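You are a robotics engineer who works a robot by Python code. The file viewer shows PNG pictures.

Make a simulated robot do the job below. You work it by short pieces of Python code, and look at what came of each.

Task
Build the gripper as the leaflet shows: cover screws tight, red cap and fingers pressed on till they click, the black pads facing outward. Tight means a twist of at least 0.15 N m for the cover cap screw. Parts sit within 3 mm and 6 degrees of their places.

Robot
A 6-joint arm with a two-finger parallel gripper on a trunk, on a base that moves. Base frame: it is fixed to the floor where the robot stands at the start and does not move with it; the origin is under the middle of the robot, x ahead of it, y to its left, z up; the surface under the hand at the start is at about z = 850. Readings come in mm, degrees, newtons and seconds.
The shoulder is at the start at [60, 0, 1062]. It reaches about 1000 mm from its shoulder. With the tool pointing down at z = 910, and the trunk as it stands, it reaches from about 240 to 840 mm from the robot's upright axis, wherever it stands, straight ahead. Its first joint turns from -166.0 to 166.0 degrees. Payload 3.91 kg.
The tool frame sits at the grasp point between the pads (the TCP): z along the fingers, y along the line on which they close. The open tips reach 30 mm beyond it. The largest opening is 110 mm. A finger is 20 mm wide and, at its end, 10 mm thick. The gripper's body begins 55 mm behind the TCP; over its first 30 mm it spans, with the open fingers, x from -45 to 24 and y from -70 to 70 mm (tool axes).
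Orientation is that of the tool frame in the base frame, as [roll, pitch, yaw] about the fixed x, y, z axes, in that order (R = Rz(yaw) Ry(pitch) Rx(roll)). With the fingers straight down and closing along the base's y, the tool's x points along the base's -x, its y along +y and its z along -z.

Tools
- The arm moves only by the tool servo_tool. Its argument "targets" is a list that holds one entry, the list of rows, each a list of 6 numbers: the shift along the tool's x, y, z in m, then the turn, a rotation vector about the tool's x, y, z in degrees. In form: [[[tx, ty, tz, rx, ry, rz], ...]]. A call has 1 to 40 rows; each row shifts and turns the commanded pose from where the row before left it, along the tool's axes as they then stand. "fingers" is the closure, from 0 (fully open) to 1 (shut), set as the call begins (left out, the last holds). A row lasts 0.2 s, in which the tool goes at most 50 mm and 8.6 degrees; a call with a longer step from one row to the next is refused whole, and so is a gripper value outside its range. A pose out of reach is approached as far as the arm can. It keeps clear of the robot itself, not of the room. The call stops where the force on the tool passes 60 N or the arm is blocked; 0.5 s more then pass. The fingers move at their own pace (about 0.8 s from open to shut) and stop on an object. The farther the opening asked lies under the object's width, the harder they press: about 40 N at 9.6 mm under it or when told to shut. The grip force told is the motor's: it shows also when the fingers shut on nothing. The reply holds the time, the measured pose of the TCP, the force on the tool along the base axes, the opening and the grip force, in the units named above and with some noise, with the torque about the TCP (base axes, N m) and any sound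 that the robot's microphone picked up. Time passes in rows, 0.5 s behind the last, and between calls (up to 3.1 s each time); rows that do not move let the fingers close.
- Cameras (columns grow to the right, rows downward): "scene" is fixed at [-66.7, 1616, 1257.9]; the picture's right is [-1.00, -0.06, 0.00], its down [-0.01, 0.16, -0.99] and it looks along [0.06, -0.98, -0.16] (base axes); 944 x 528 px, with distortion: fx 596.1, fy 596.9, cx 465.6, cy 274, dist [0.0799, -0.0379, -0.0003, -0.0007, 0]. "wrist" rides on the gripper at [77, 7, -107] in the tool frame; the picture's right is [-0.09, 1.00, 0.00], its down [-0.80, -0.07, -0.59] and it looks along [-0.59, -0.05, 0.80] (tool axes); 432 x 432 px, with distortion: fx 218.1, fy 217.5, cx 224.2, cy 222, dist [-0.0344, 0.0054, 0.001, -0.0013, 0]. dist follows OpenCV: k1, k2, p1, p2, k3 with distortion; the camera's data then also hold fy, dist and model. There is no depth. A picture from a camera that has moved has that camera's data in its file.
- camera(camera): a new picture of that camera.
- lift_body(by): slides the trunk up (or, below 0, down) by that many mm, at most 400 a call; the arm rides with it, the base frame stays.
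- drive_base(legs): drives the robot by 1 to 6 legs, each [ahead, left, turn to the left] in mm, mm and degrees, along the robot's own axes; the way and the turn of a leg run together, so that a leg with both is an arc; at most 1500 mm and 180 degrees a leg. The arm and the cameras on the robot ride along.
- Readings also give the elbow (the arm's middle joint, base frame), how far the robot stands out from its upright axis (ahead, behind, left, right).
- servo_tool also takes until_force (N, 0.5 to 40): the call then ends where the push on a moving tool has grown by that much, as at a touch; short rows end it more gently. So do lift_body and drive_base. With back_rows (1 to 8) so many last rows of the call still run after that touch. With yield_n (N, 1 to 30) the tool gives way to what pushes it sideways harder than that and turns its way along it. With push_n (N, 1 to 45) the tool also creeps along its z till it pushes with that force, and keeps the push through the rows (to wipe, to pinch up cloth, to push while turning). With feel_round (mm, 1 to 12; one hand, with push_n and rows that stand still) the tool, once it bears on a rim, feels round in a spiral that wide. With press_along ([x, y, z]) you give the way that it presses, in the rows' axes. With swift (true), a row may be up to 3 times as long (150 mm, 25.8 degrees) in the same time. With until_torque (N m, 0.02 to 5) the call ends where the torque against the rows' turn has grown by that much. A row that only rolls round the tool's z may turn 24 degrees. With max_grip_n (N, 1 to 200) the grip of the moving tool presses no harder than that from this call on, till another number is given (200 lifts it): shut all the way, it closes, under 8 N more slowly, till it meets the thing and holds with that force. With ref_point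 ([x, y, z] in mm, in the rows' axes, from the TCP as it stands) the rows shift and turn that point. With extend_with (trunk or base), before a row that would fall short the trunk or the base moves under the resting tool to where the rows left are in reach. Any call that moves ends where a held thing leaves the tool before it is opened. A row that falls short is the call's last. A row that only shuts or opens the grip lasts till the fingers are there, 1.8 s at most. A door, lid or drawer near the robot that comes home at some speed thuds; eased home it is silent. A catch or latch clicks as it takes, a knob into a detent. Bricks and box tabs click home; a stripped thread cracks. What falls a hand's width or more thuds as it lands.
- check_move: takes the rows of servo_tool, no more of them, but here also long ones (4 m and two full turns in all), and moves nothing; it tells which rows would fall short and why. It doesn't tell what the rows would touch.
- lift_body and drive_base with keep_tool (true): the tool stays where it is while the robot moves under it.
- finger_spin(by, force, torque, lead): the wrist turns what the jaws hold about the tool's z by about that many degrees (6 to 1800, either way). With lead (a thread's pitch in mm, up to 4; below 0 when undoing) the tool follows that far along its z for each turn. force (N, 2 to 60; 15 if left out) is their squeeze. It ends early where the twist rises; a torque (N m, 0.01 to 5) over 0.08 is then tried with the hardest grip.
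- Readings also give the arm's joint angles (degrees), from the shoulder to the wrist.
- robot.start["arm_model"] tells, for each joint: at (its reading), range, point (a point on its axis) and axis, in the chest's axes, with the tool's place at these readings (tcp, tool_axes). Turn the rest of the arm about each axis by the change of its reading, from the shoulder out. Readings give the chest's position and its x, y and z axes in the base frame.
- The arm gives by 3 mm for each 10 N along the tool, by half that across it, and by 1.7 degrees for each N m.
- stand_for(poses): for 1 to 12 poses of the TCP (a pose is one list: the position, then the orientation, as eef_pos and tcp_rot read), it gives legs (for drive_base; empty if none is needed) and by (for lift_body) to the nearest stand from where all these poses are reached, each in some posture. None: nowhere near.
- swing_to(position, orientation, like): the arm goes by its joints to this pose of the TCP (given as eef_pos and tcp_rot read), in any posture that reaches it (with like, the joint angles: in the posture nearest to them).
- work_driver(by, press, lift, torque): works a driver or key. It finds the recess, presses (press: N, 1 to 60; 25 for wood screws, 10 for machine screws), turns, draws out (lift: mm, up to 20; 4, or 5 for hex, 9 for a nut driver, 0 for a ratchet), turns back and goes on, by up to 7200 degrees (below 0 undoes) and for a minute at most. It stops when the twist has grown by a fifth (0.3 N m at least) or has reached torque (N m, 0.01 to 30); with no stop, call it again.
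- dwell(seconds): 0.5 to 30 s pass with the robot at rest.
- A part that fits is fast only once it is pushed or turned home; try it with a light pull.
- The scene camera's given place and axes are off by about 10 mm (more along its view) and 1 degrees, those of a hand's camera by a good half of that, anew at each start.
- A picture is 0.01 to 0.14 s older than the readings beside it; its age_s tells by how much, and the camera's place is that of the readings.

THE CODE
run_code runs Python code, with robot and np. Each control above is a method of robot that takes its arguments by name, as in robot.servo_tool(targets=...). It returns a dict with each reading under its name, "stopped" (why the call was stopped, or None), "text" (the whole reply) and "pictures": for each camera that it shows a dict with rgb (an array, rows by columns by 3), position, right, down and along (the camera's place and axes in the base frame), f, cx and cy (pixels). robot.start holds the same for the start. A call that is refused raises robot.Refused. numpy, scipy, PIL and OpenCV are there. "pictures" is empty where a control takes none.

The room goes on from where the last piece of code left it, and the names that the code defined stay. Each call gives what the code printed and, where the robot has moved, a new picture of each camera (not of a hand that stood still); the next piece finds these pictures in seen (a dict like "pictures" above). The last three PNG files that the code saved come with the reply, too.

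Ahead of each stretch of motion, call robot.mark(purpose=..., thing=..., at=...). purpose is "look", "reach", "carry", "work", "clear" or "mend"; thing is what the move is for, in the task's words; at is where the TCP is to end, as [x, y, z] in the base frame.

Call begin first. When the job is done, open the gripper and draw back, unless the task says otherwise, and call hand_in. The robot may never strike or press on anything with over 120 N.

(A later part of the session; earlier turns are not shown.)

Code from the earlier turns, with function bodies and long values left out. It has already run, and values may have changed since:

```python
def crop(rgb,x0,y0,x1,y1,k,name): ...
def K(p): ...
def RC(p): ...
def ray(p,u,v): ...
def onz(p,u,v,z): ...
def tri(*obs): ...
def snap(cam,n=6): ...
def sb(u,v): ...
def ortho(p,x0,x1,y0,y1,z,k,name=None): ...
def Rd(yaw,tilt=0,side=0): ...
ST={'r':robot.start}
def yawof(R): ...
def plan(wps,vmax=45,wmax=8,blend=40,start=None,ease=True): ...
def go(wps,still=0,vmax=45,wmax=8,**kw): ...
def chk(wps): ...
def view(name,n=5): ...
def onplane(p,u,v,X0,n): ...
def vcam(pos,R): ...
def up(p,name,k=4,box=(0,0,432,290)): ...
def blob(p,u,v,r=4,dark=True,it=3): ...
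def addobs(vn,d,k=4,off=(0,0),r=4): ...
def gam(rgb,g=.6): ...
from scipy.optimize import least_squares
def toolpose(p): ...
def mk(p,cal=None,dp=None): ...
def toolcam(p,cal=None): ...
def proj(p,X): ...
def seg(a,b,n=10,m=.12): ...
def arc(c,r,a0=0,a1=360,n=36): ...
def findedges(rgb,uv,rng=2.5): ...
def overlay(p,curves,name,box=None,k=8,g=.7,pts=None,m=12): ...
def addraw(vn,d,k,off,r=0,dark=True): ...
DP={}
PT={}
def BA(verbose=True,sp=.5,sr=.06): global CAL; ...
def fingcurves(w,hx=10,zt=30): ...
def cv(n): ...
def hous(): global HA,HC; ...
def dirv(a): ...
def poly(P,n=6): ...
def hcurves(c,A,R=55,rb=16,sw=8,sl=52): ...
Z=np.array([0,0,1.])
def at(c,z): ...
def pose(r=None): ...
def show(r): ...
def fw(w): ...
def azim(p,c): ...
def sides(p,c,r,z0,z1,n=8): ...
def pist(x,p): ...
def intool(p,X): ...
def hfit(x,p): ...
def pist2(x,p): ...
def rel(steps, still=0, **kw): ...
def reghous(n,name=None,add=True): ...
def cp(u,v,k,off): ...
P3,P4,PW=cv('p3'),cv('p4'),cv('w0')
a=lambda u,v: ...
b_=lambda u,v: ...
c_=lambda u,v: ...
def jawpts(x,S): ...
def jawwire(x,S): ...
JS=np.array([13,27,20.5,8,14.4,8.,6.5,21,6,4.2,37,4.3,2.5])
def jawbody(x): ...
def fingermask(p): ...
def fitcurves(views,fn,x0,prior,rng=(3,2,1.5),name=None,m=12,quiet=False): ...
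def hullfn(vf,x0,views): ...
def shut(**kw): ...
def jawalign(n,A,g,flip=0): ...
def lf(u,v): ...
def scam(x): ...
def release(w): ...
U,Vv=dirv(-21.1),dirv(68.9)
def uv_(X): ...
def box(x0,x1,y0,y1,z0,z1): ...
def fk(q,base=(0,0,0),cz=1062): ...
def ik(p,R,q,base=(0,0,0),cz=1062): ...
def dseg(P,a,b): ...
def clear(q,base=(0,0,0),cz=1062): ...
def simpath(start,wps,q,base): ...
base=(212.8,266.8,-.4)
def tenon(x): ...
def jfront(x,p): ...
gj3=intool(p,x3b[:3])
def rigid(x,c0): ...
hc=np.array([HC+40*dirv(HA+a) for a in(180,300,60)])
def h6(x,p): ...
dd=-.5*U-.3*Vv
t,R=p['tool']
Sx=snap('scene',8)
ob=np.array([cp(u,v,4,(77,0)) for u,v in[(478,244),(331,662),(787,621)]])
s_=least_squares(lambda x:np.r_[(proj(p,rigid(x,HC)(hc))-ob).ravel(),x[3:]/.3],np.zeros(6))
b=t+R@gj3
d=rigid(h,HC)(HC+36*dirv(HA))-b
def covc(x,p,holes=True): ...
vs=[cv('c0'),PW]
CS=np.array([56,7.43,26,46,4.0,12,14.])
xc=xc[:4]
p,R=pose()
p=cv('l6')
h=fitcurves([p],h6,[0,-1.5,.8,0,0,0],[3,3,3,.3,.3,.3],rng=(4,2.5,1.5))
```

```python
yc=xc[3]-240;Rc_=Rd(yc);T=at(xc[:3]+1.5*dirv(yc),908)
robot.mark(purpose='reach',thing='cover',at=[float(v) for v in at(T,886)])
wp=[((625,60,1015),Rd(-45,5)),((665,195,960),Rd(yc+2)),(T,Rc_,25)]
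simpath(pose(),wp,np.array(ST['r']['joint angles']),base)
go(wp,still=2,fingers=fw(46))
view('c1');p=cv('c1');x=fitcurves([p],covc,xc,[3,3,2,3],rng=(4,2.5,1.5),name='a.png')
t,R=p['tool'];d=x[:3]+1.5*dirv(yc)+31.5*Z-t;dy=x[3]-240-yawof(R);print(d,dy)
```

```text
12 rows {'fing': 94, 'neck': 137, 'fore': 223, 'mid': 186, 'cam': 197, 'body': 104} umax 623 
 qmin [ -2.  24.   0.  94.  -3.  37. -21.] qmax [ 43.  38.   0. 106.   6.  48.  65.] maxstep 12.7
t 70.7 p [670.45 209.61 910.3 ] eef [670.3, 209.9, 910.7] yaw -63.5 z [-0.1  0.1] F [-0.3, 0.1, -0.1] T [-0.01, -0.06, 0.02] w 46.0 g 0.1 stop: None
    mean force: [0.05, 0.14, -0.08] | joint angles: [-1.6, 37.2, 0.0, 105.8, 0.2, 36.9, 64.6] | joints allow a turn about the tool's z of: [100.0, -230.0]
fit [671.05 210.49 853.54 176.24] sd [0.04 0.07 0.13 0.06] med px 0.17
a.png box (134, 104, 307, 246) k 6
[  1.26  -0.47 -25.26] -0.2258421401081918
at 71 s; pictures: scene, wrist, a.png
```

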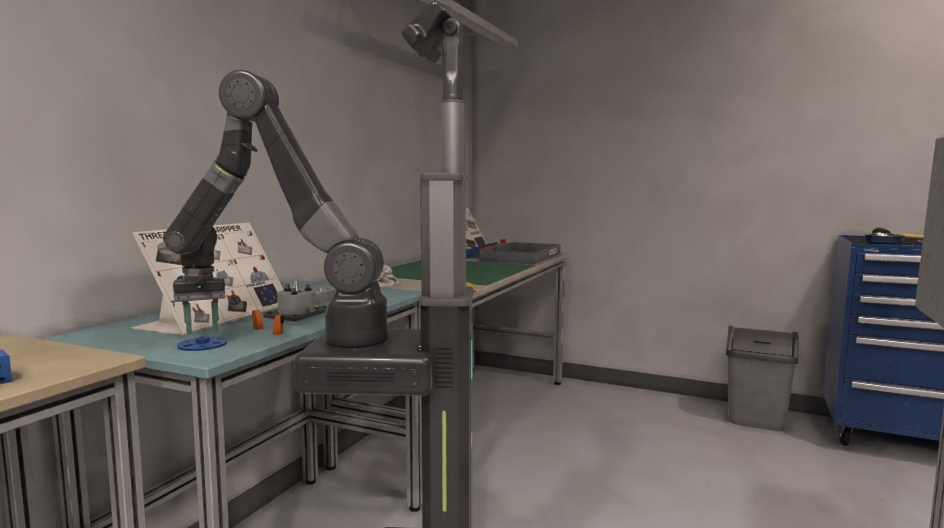

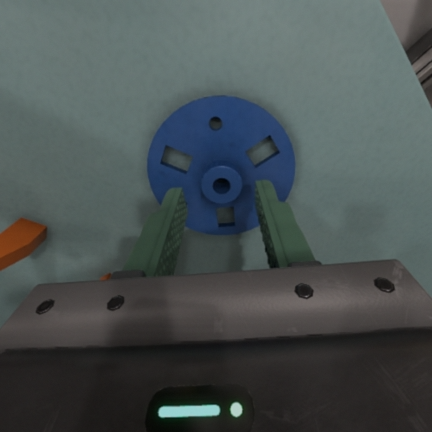

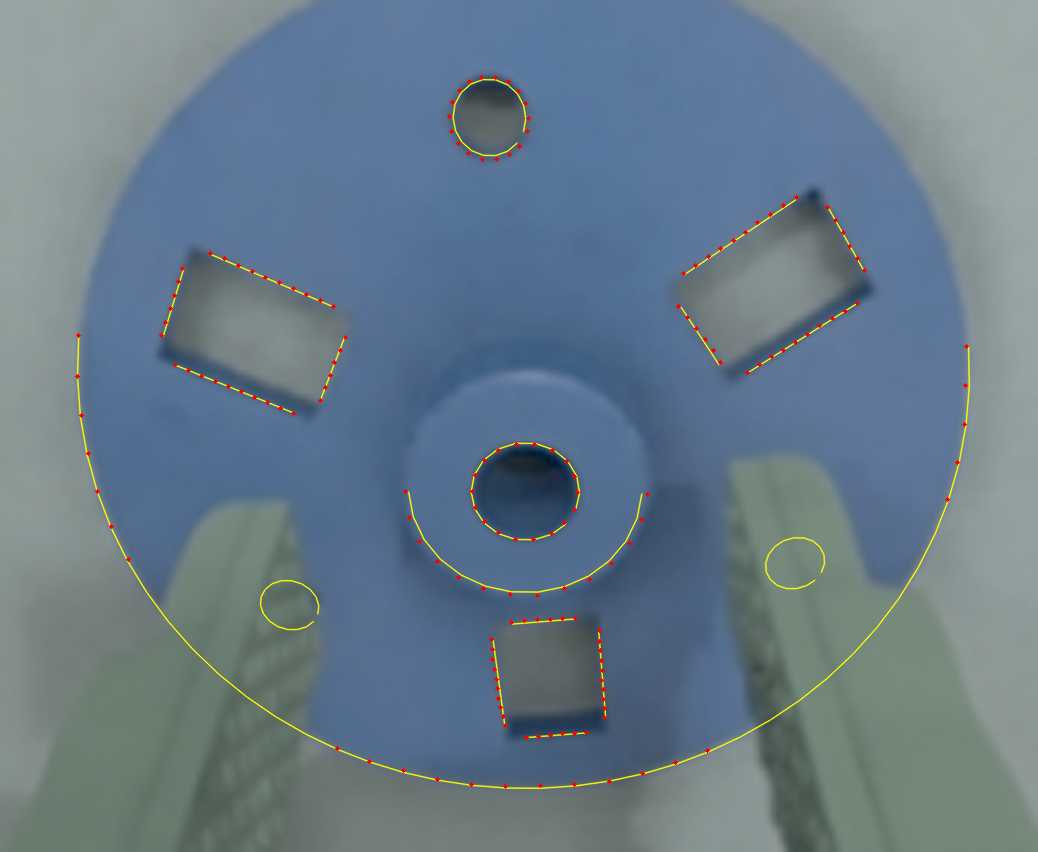

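```python
xx=fitcurves([p,cv('c0')][:1],covc,np.r_[x,CS],[3,3,2,3,.1,1,1,1,1,2,1]);CS=xx[4:].copy()
rel([(d[0],d[1],d[2]*.65,2,dy),(0,0,d[2]*.35+.5,2)],still=1)
shut()
view('c2');p=cv('c2');x2=fitcurves([p],covc,x,[3,3,2,3],rng=(4,2.5,1.5),name='a.png')
gc=intool(p,x2[:3]);ac=x2[3]-240-yawof(p['tool'][1]);print(gc,ac)
```

```text
fit [671.14 210.23 852.93 176.23  56.05   7.55  26.01  46.25   4.38  12.21  14.53] sd [0.04 0.09 0.22 0.05 0.08 0.03 0.08 0.08 0.05 0.19 0.11] med px 0.07
t 72.0 p [672.08 208.8  885.61] eef [671.9, 209.6, 884.8] yaw -64.0 z [-0.1  0.1] F [-0.8, 0.9, 0.6] T [-0.02, -0.02, -0.02] w 46.0 g 0.0 stop: None
    joint angles: [-1.4, 40.8, 0.0, 105.8, 0.2, 33.3, 64.9] | joints allow a turn about the tool's z of: [100.0, -230.0]
t 72.7 p [671.39 208.36 885.94] eef [673.7, 209.1, 885.8] yaw -64.1 z [-0.1  0.1] F [0.2, 0.2, 1.5] T [-0.02, -0.14, 0.0] w 29.6 g 40.0 stop: None
    mean force: [0.2, 0.17, 1.03] | joint angles: [-1.4, 40.9, 0.0, 105.7, 0.2, 33.5, 64.8] | joints allow a turn about the tool's z of: [100.0, -230.0]
fit [670.16 210.38 853.69 176.09] sd [0.03 0.05 0.08 0.04] med px 0.08
a.png box (121, 109, 316, 264) k 6
[ 2.29 -0.19 32.26] 0.1456702628133968
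at 73 s; pictures: scene, wrist, a.png
```

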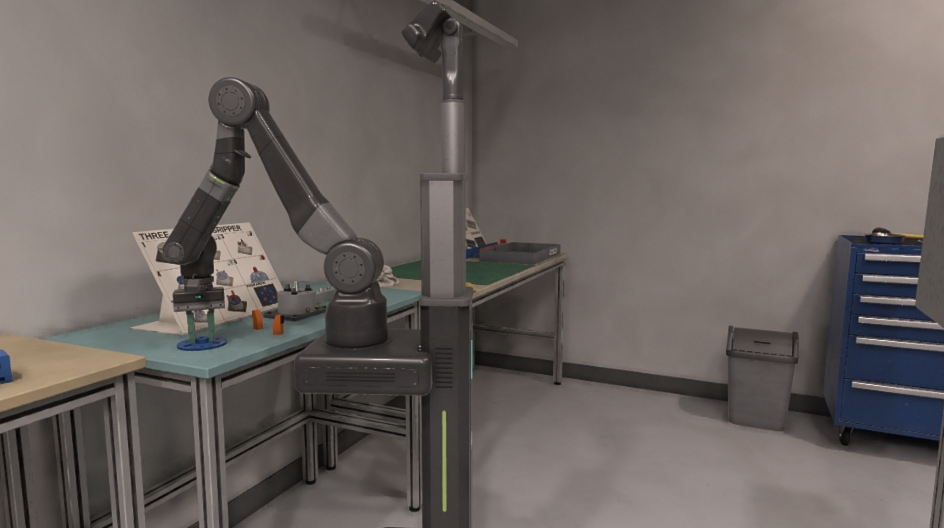

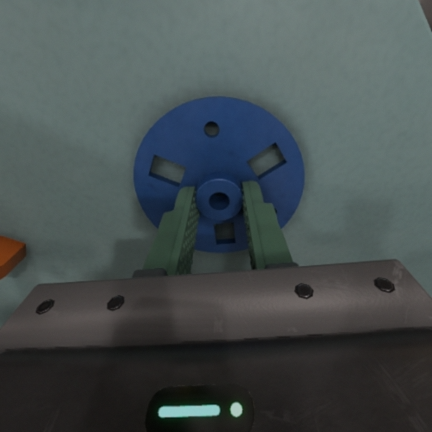

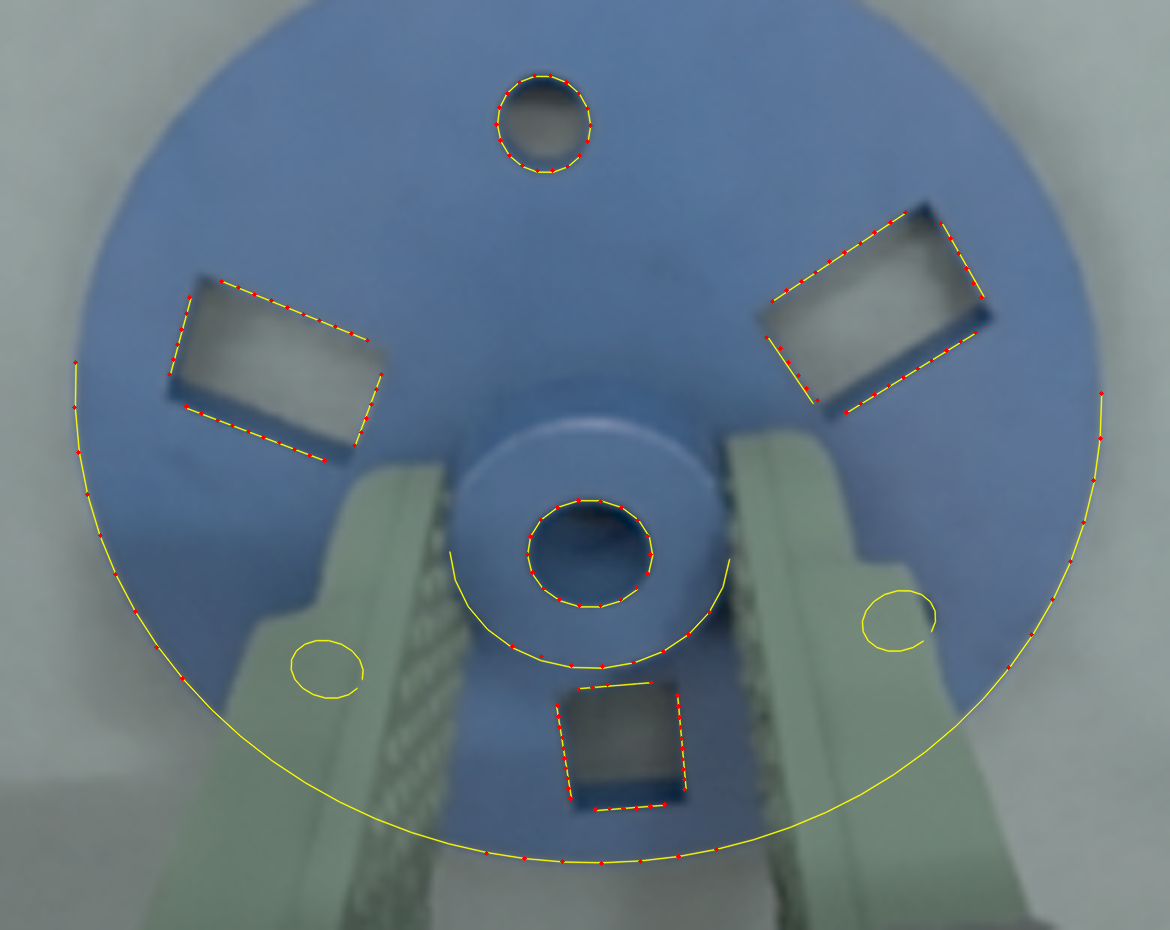

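```python
HO=np.array([.6,-1.6,.7])
R=Rd(HA-ac);T=HC+HO+43.5*Z-R@gc
robot.mark(purpose='carry',thing='cover',at=[float(v) for v in T-38*Z])
p0,R1=pose()
wp=[(p0+25*Z,R1,20),((655,175,985),Rd(-56)),((585,-30,1020),Rd(-32)),(T+[2,12,20],R,35),(T,R,12)]
simpath(pose(),wp,np.array(ST['r']['joint angles']),base)
go(wp,still=3)
view('c3');p=cv('c3');t,R=p['tool']
x3=fitcurves([p],covc,np.r_[t+R@gc,yawof(R)+ac],[3,3,2,3],rng=(3,2,1.5));print('held shift',x3[:3]-t-R@gc)
overlay(p,[arc(HC+HO,56),arc(at(HC+HO,858),56)]+[PT[n][None]+HO for n in('b1','b2')],'a.png',box=(110,60,330,270),k=6)
```

```text
15 rows {'fing': 91, 'neck': 129, 'fore': 193, 'mid': 177, 'cam': 188, 'body': 96} umax 644 
 qmin [ -1.  26.   0.  86.  -0.  34. -26.] qmax [ 47.  40.   0. 106.   0.  59.  65.] maxstep 11.2
t 77.0 p [ 557.6  -137.87  991.8 ] eef [557.6, -137.7, 993.5] yaw -21.0 z [0.  0.2] F [0.4, -0.5, -0.8] T [0.02, -0.02, 0.0] w 29.6 g 40.4 stop: None
    mean force: [-0.2, 0.03, -1.73] | joint angles: [46.7, 36.6, 0.0, 86.5, 0.2, 56.9, -26.2] | joints allow a turn about the tool's z of: [190.0, -140.0]
fit [ 555.56 -137.14  959.48  -20.94] sd [0.05 0.03 0.09 0.05] med px 0.12
held shift [ 0.15 -0.05 -0.07]
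a.png box (110, 60, 330, 270) k 6
at 77 s; pictures: scene, wrist, a.png
```

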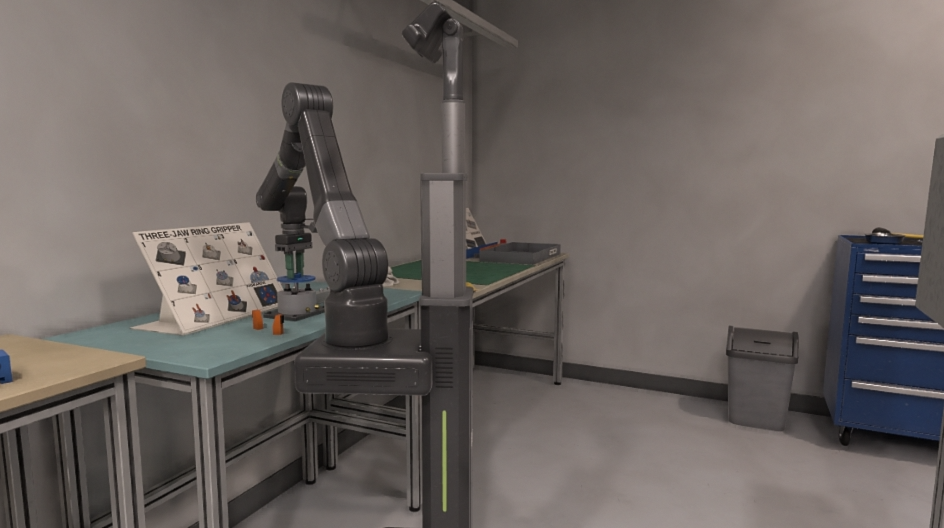

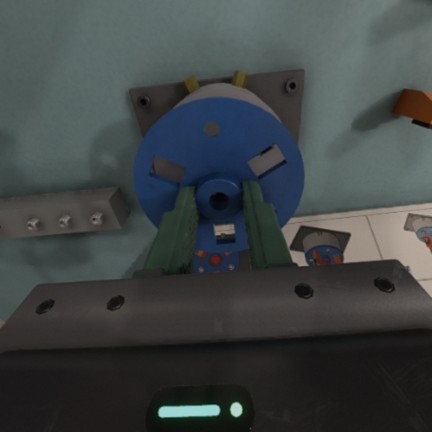

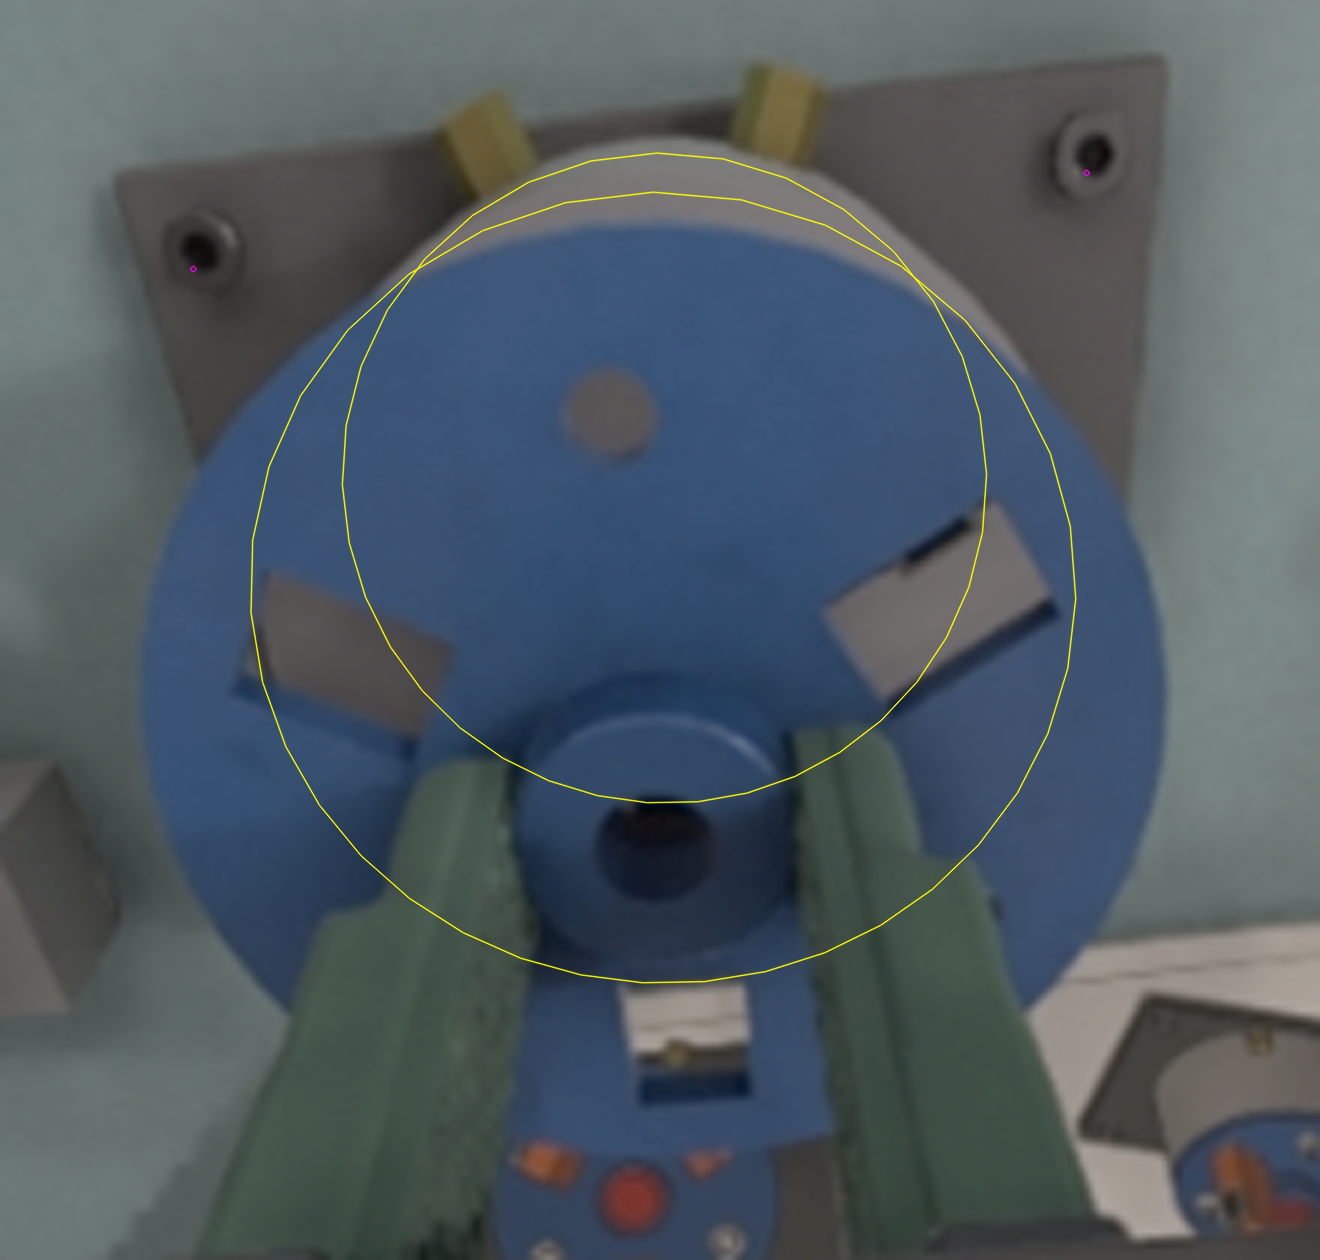

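```python
def plate(s):
    zp,hu,hv,zb,bu,bv=s;c=at(HC,zp);e,t=dirv(HA),dirv(HA+90)
    cs=[seg(c-hu*e-hv*t,c-hu*e-35*t),seg(c-hu*e+35*t,c-hu*e+hv*t),seg(c-hu*e-hv*t,c-10*e-hv*t),seg(c-hu*e+hv*t,c+10*e+hv*t),arc(c,56,HA+168,HA+192,8),arc(c,56,HA+208,HA+222,5),arc(c,56,HA+138,HA+152,5)]
    return cs
for n in('p3','p4'):
    h=fitcurves([cv(n)],h6,np.zeros(6),[3,3,3,.01,.01,.01]);DP[n][:3]-=h[:3]
PS=fitcurves([cv('p3'),cv('p4'),cv('a1'),cv('p1')],lambda x,p:plate(x),[857,60,80,0,0,0],[3,3,3,1,1,1],name='b.png')
def pl6(x,p): return [rigid(x,HC)(c) for c in plate(PS)]
h=fitcurves([p],pl6,[-1.5,.5,.5,0,0,0],[3,3,3,.1,.1,.2],name='a.png')
d=rigid(h,HC)(HC+32*Z)-(x3[:3]-5*Z);print(d,HA+h[5]-x3[3])
```

```text
fit [ 0.1  -0.06 -0.01 -0.    0.    0.  ] sd [0.05 0.04 0.12 0.01 0.01 0.01] med px 0.07
fit [ 0.16 -0.05 -0.31  0.    0.   -0.  ] sd [0.04 0.03 0.08 0.01 0.01 0.01] med px 0.06
fit [860.22  60.55  79.31   0.     0.     0.  ] sd [0.16 0.06 0.06 1.   1.   1.  ] med px 0.24
b.png box (121, 57, 312, 149) k 6
fit [-0.45  0.22 -0.46 -0.01  0.01  0.09] sd [0.13 0.16 0.24 0.1  0.1  0.07] med px 0.19
a.png box (117, 56, 315, 151) k 6
[ 0.01  2.14 -5.14] -0.07597910893471393
at 77 s; pictures: b.png, a.png
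```

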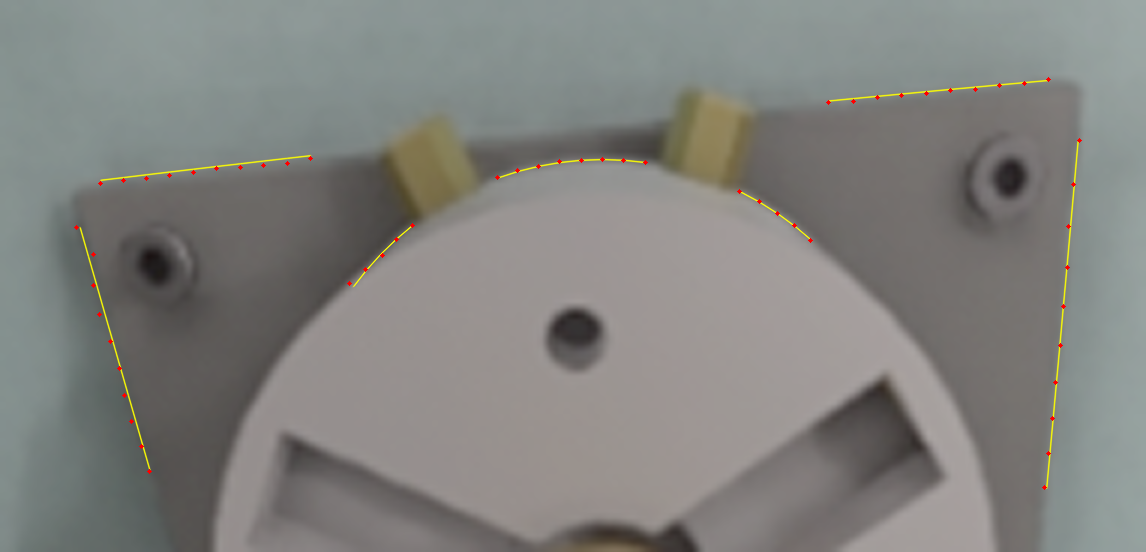

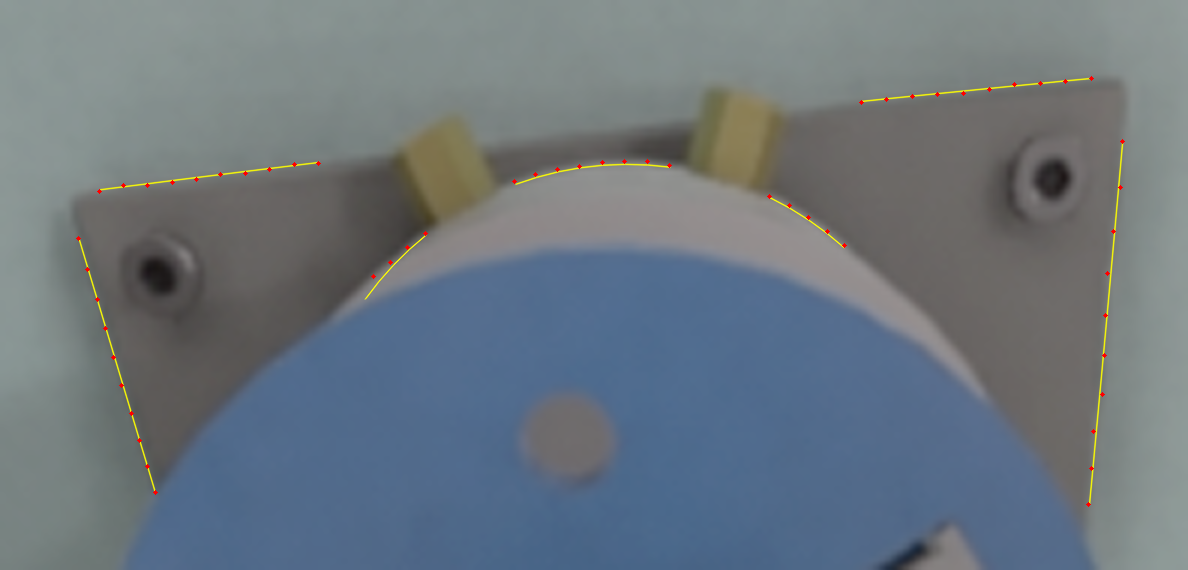

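```python
rel([(-.1,2.0,-2,2),(0,0,-8,4),(0,0,-30,10)],until_force=7)
view('c4');p=cv('c4');t,R=p['tool']
x3=fitcurves([p],covc,np.r_[t+R@gc,yawof(R)+ac],[3,3,2,3],rng=(2,1.5));print('held shift',x3[:3]-t-R@gc)
h=fitcurves([p],pl6,np.zeros(6),[3,3,3,.1,.1,.2]);print(x3[:3]-rigid(h,HC)(HC),x3[3]-HA-h[5])
crop(gam(p['rgb']),110,60,330,270,6,'a.png')
Sx=snap('scene',6);crop(gam(Sx['rgb']),265,265,325,310,18,'c.png')
```

```text
t 80.5 p [ 559.14 -135.    963.66] eef [560.0, -133.3, 962.8] yaw -21.0 z [-0.1 -0.1] F [-3.0, -2.6, -1.1] T [-0.09, 0.05, 0.0] w 29.6 g 39.5 stop: stopped in row 15: the force on the tool changed by as much as was asked; the commanded pose now lies on the row's line, as far along as the tool got
    joint angles: [46.2, 39.0, 0.0, 88.3, -0.1, 52.6, -25.5] | joints allow a turn about the tool's z of: [190.0, -140.0] | stopped in row 15: the force on the tool changed by as much as was asked; the commanded pose now lies on the row's line, as far along as the tool got
fit [ 557.03 -134.54  931.26  -20.92] sd [0.05 0.04 0.09 0.06] med px 0.18
held shift [ 0.14 -0.15 -0.14]
fit [-0.59 -1.02  0.33 -0.03  0.03  0.09] sd [0.13 0.16 0.19 0.1  0.11 0.05] med px 0.18
[ 1.61  1.71 13.13] 0.09658911538242437
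at 80 s; pictures: scene, wrist, a.png, c.png
```

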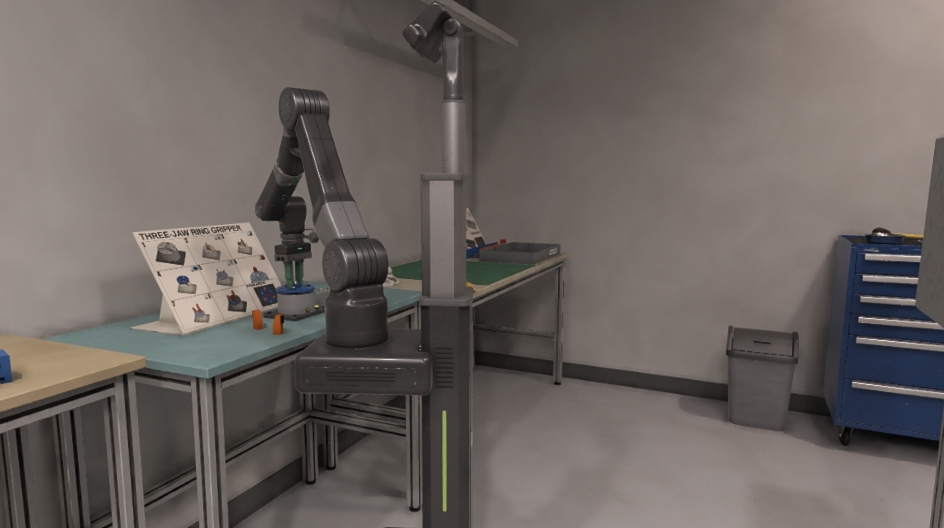

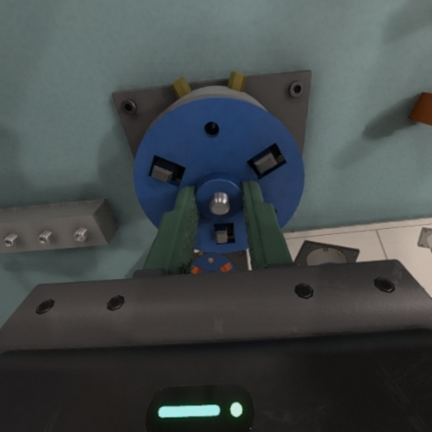

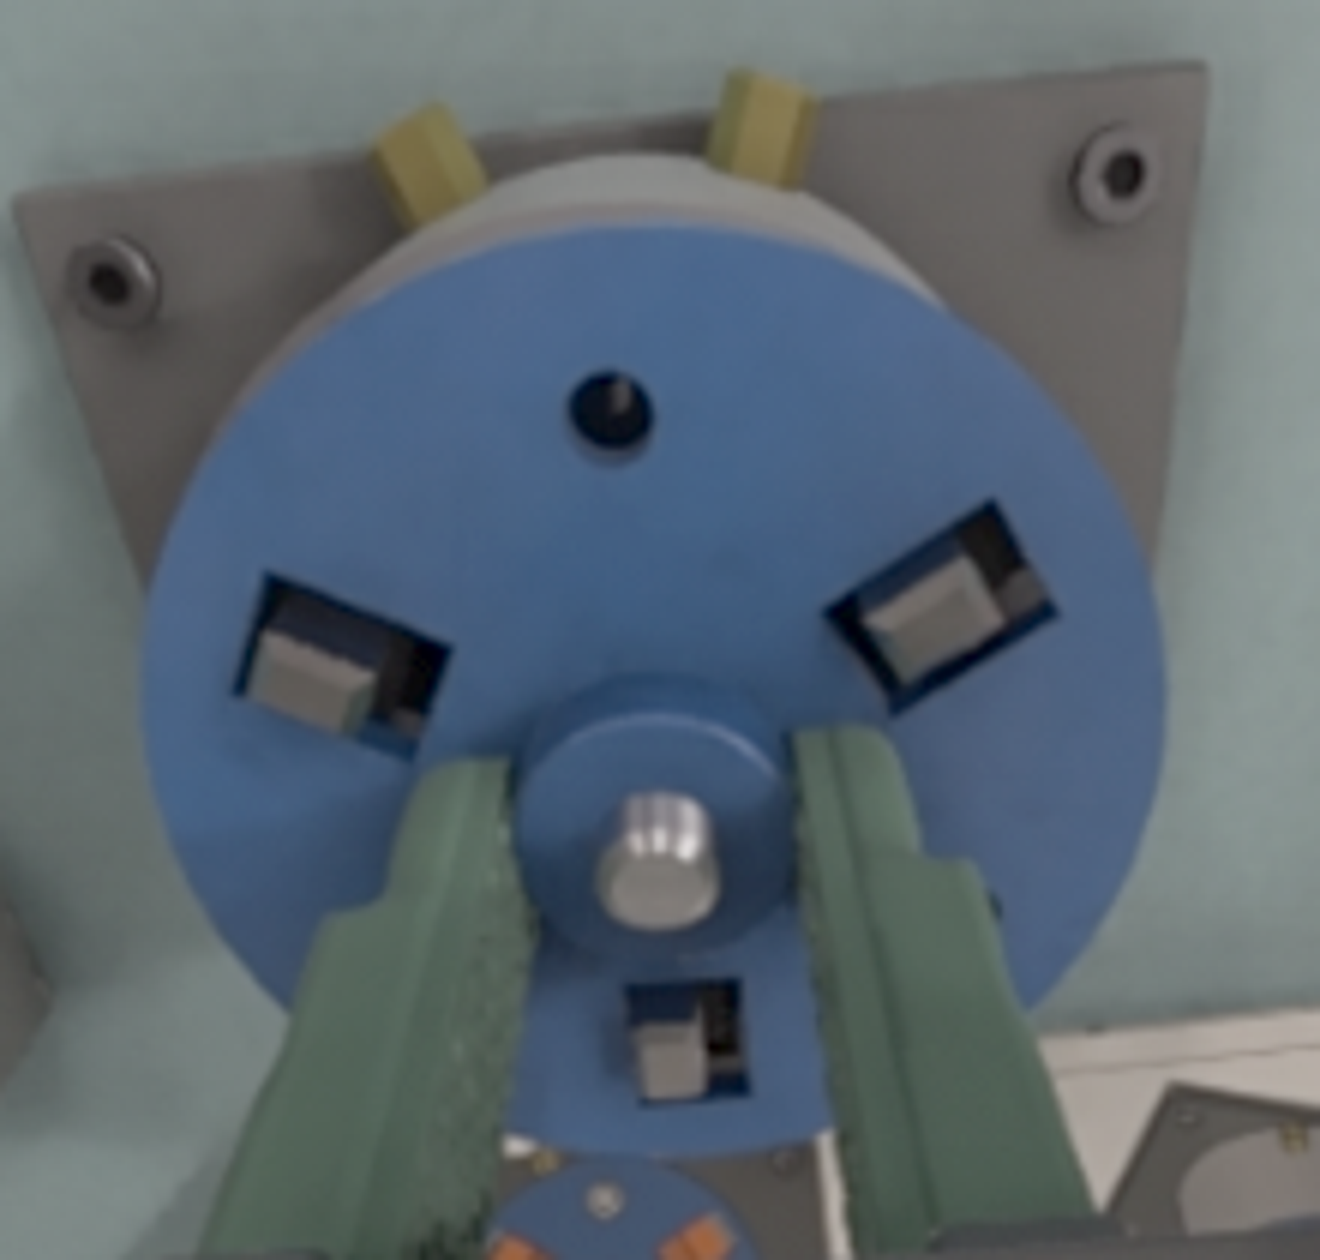

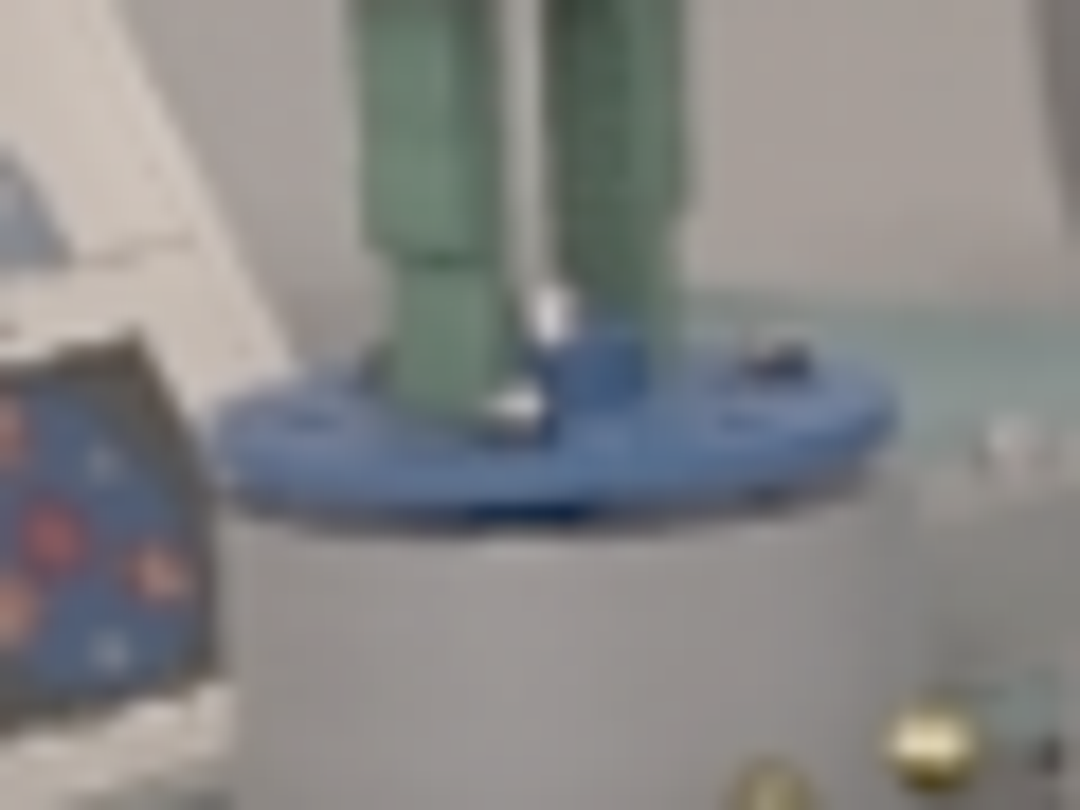

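```python
def covoff(n):
    view(n);p=cv(n);t,R=p['tool']
    x3=fitcurves([p],covc,np.r_[t+R@gc,yawof(R)+ac],[3,3,2,3],rng=(2,1.5),quiet=True);print('held shift',x3[:3]-t-R@gc)
    h=fitcurves([p],pl6,np.zeros(6),[3,3,3,.1,.1,.2]);d=x3[:3]-rigid(h,HC)(HC);print('cover off',d,x3[3]-HA-h[5])
    crop(gam(p['rgb']),110,60,330,270,6,'a.png');return d
rel([(-1.9,-1.9,0,2)],still=2)
d=covoff('c5')
```

```text
t 81.3 p [ 557.17 -135.82  962.17] eef [559.0, -135.4, 963.3] yaw -20.9 z [-0.   0.2] F [0.2, -0.3, -1.9] T [-0.01, 0.05, 0.01] w 29.6 g 39.7 stop: None
    mean force: [-0.37, -0.91, -1.62] | joint angles: [46.5, 39.1, 0.0, 88.2, 0.2, 52.7, -25.9] | joints allow a turn about the tool's z of: [190.0, -140.0]
held shift [ 0.22 -0.09 -0.07]
fit [-1.02 -0.41 -0.86 -0.    0.02  0.1 ] sd [0.12 0.15 0.2  0.1  0.1  0.05] med px 0.15
cover off [ 0.17  0.48 12.9 ] 0.1486017515010185
at 81 s; pictures: scene, wrist, a.png
```

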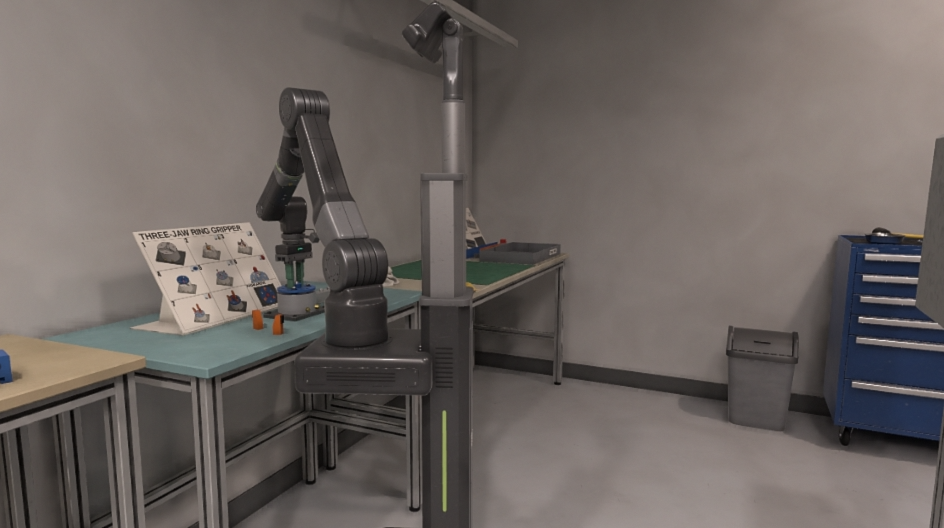

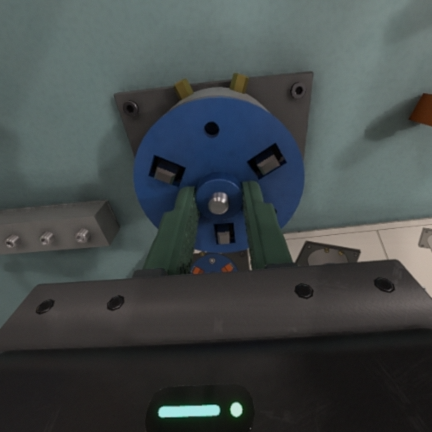

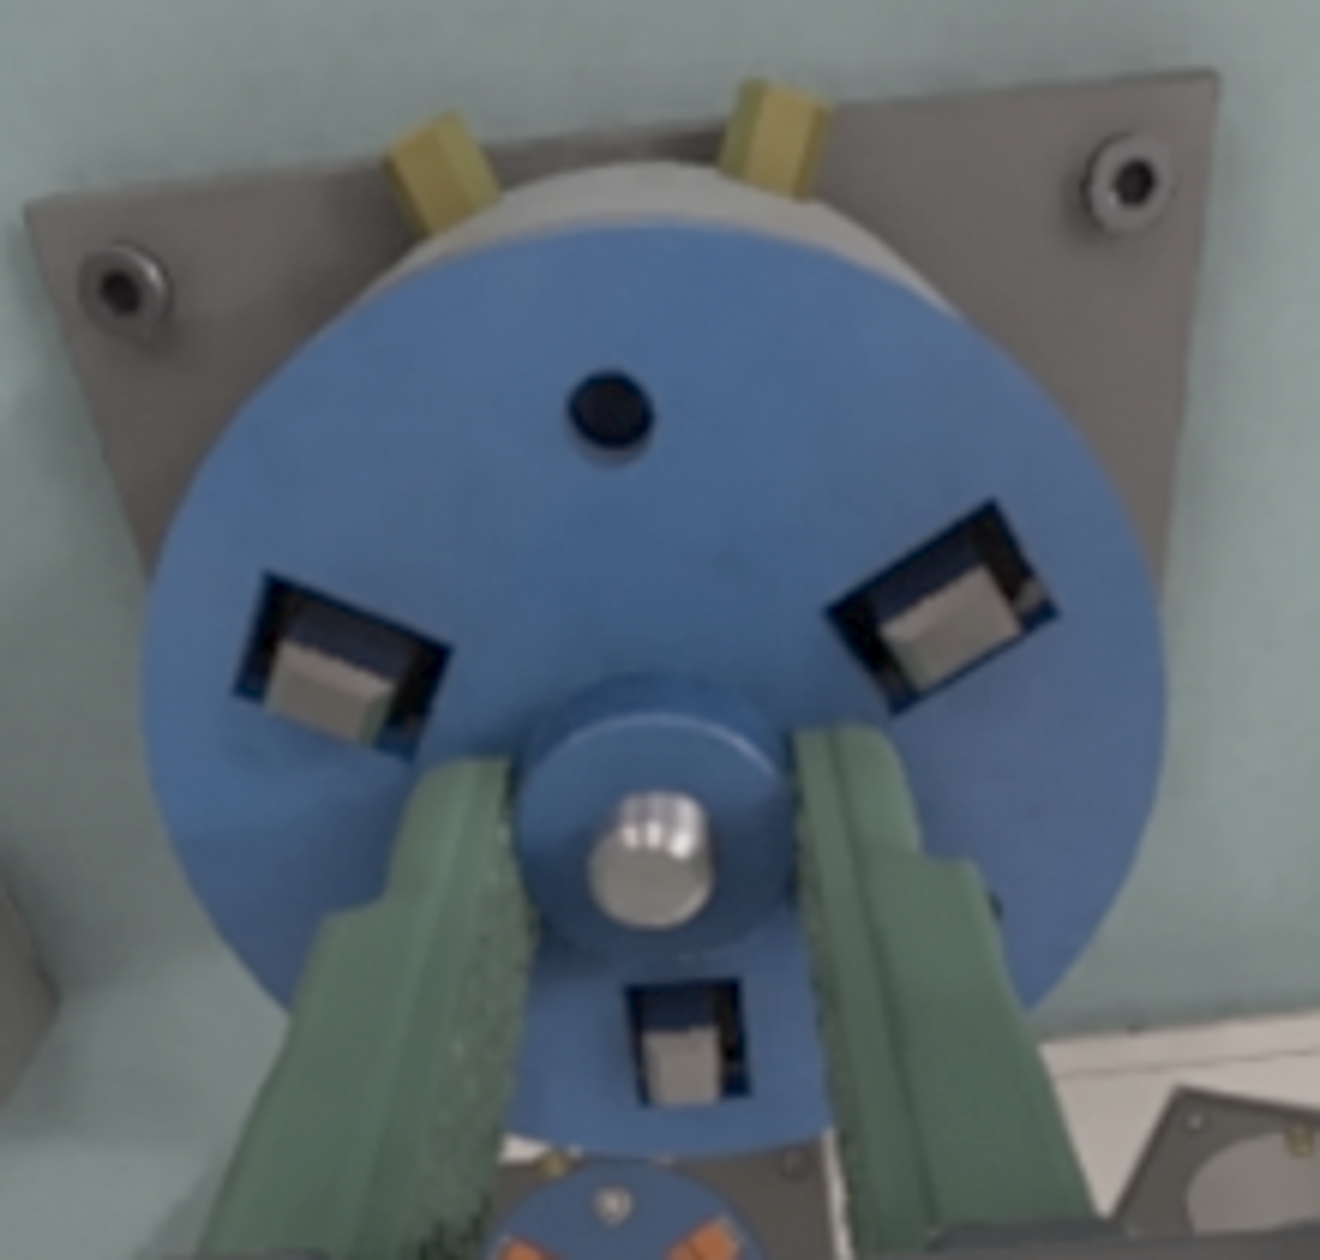

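```python
rel([(-.2,-.4,-2,1),(0,0,-10,5)],until_force=8)
d=covoff('c6')
Sx=snap('scene',6);crop(gam(Sx['rgb']),265,265,325,310,18,'c.png')
```

```text
t 83.2 p [ 558.32 -137.32  954.89] eef [558.3, -136.8, 954.2] yaw -21.1 z [-0.1  0.1] F [-0.8, -1.4, -1.2] T [-0.08, 0.05, -0.04] w 29.6 g 40.1 stop: stopped in row 6: the force on the tool changed by as much as was asked; the commanded pose now lies on the row's line, as far along as the tool got
    joint angles: [46.5, 39.8, 0.0, 88.4, 0.1, 51.8, -25.8] | joints allow a turn about the tool's z of: [190.0, -140.0] | stopped in row 6: the force on the tool changed by as much as was asked; the commanded pose now lies on the row's line, as far along as the tool got
held shift [ 0.12 -0.06 -0.05]
fit [-0.36 -1.47 -0.78  0.01  0.02 -0.  ] sd [0.12 0.15 0.18 0.1  0.1  0.05] med px 0.14
cover off [0.54 0.01 5.57] 0.19085371802552828
at 83 s; pictures: scene, wrist, a.png, c.png
```

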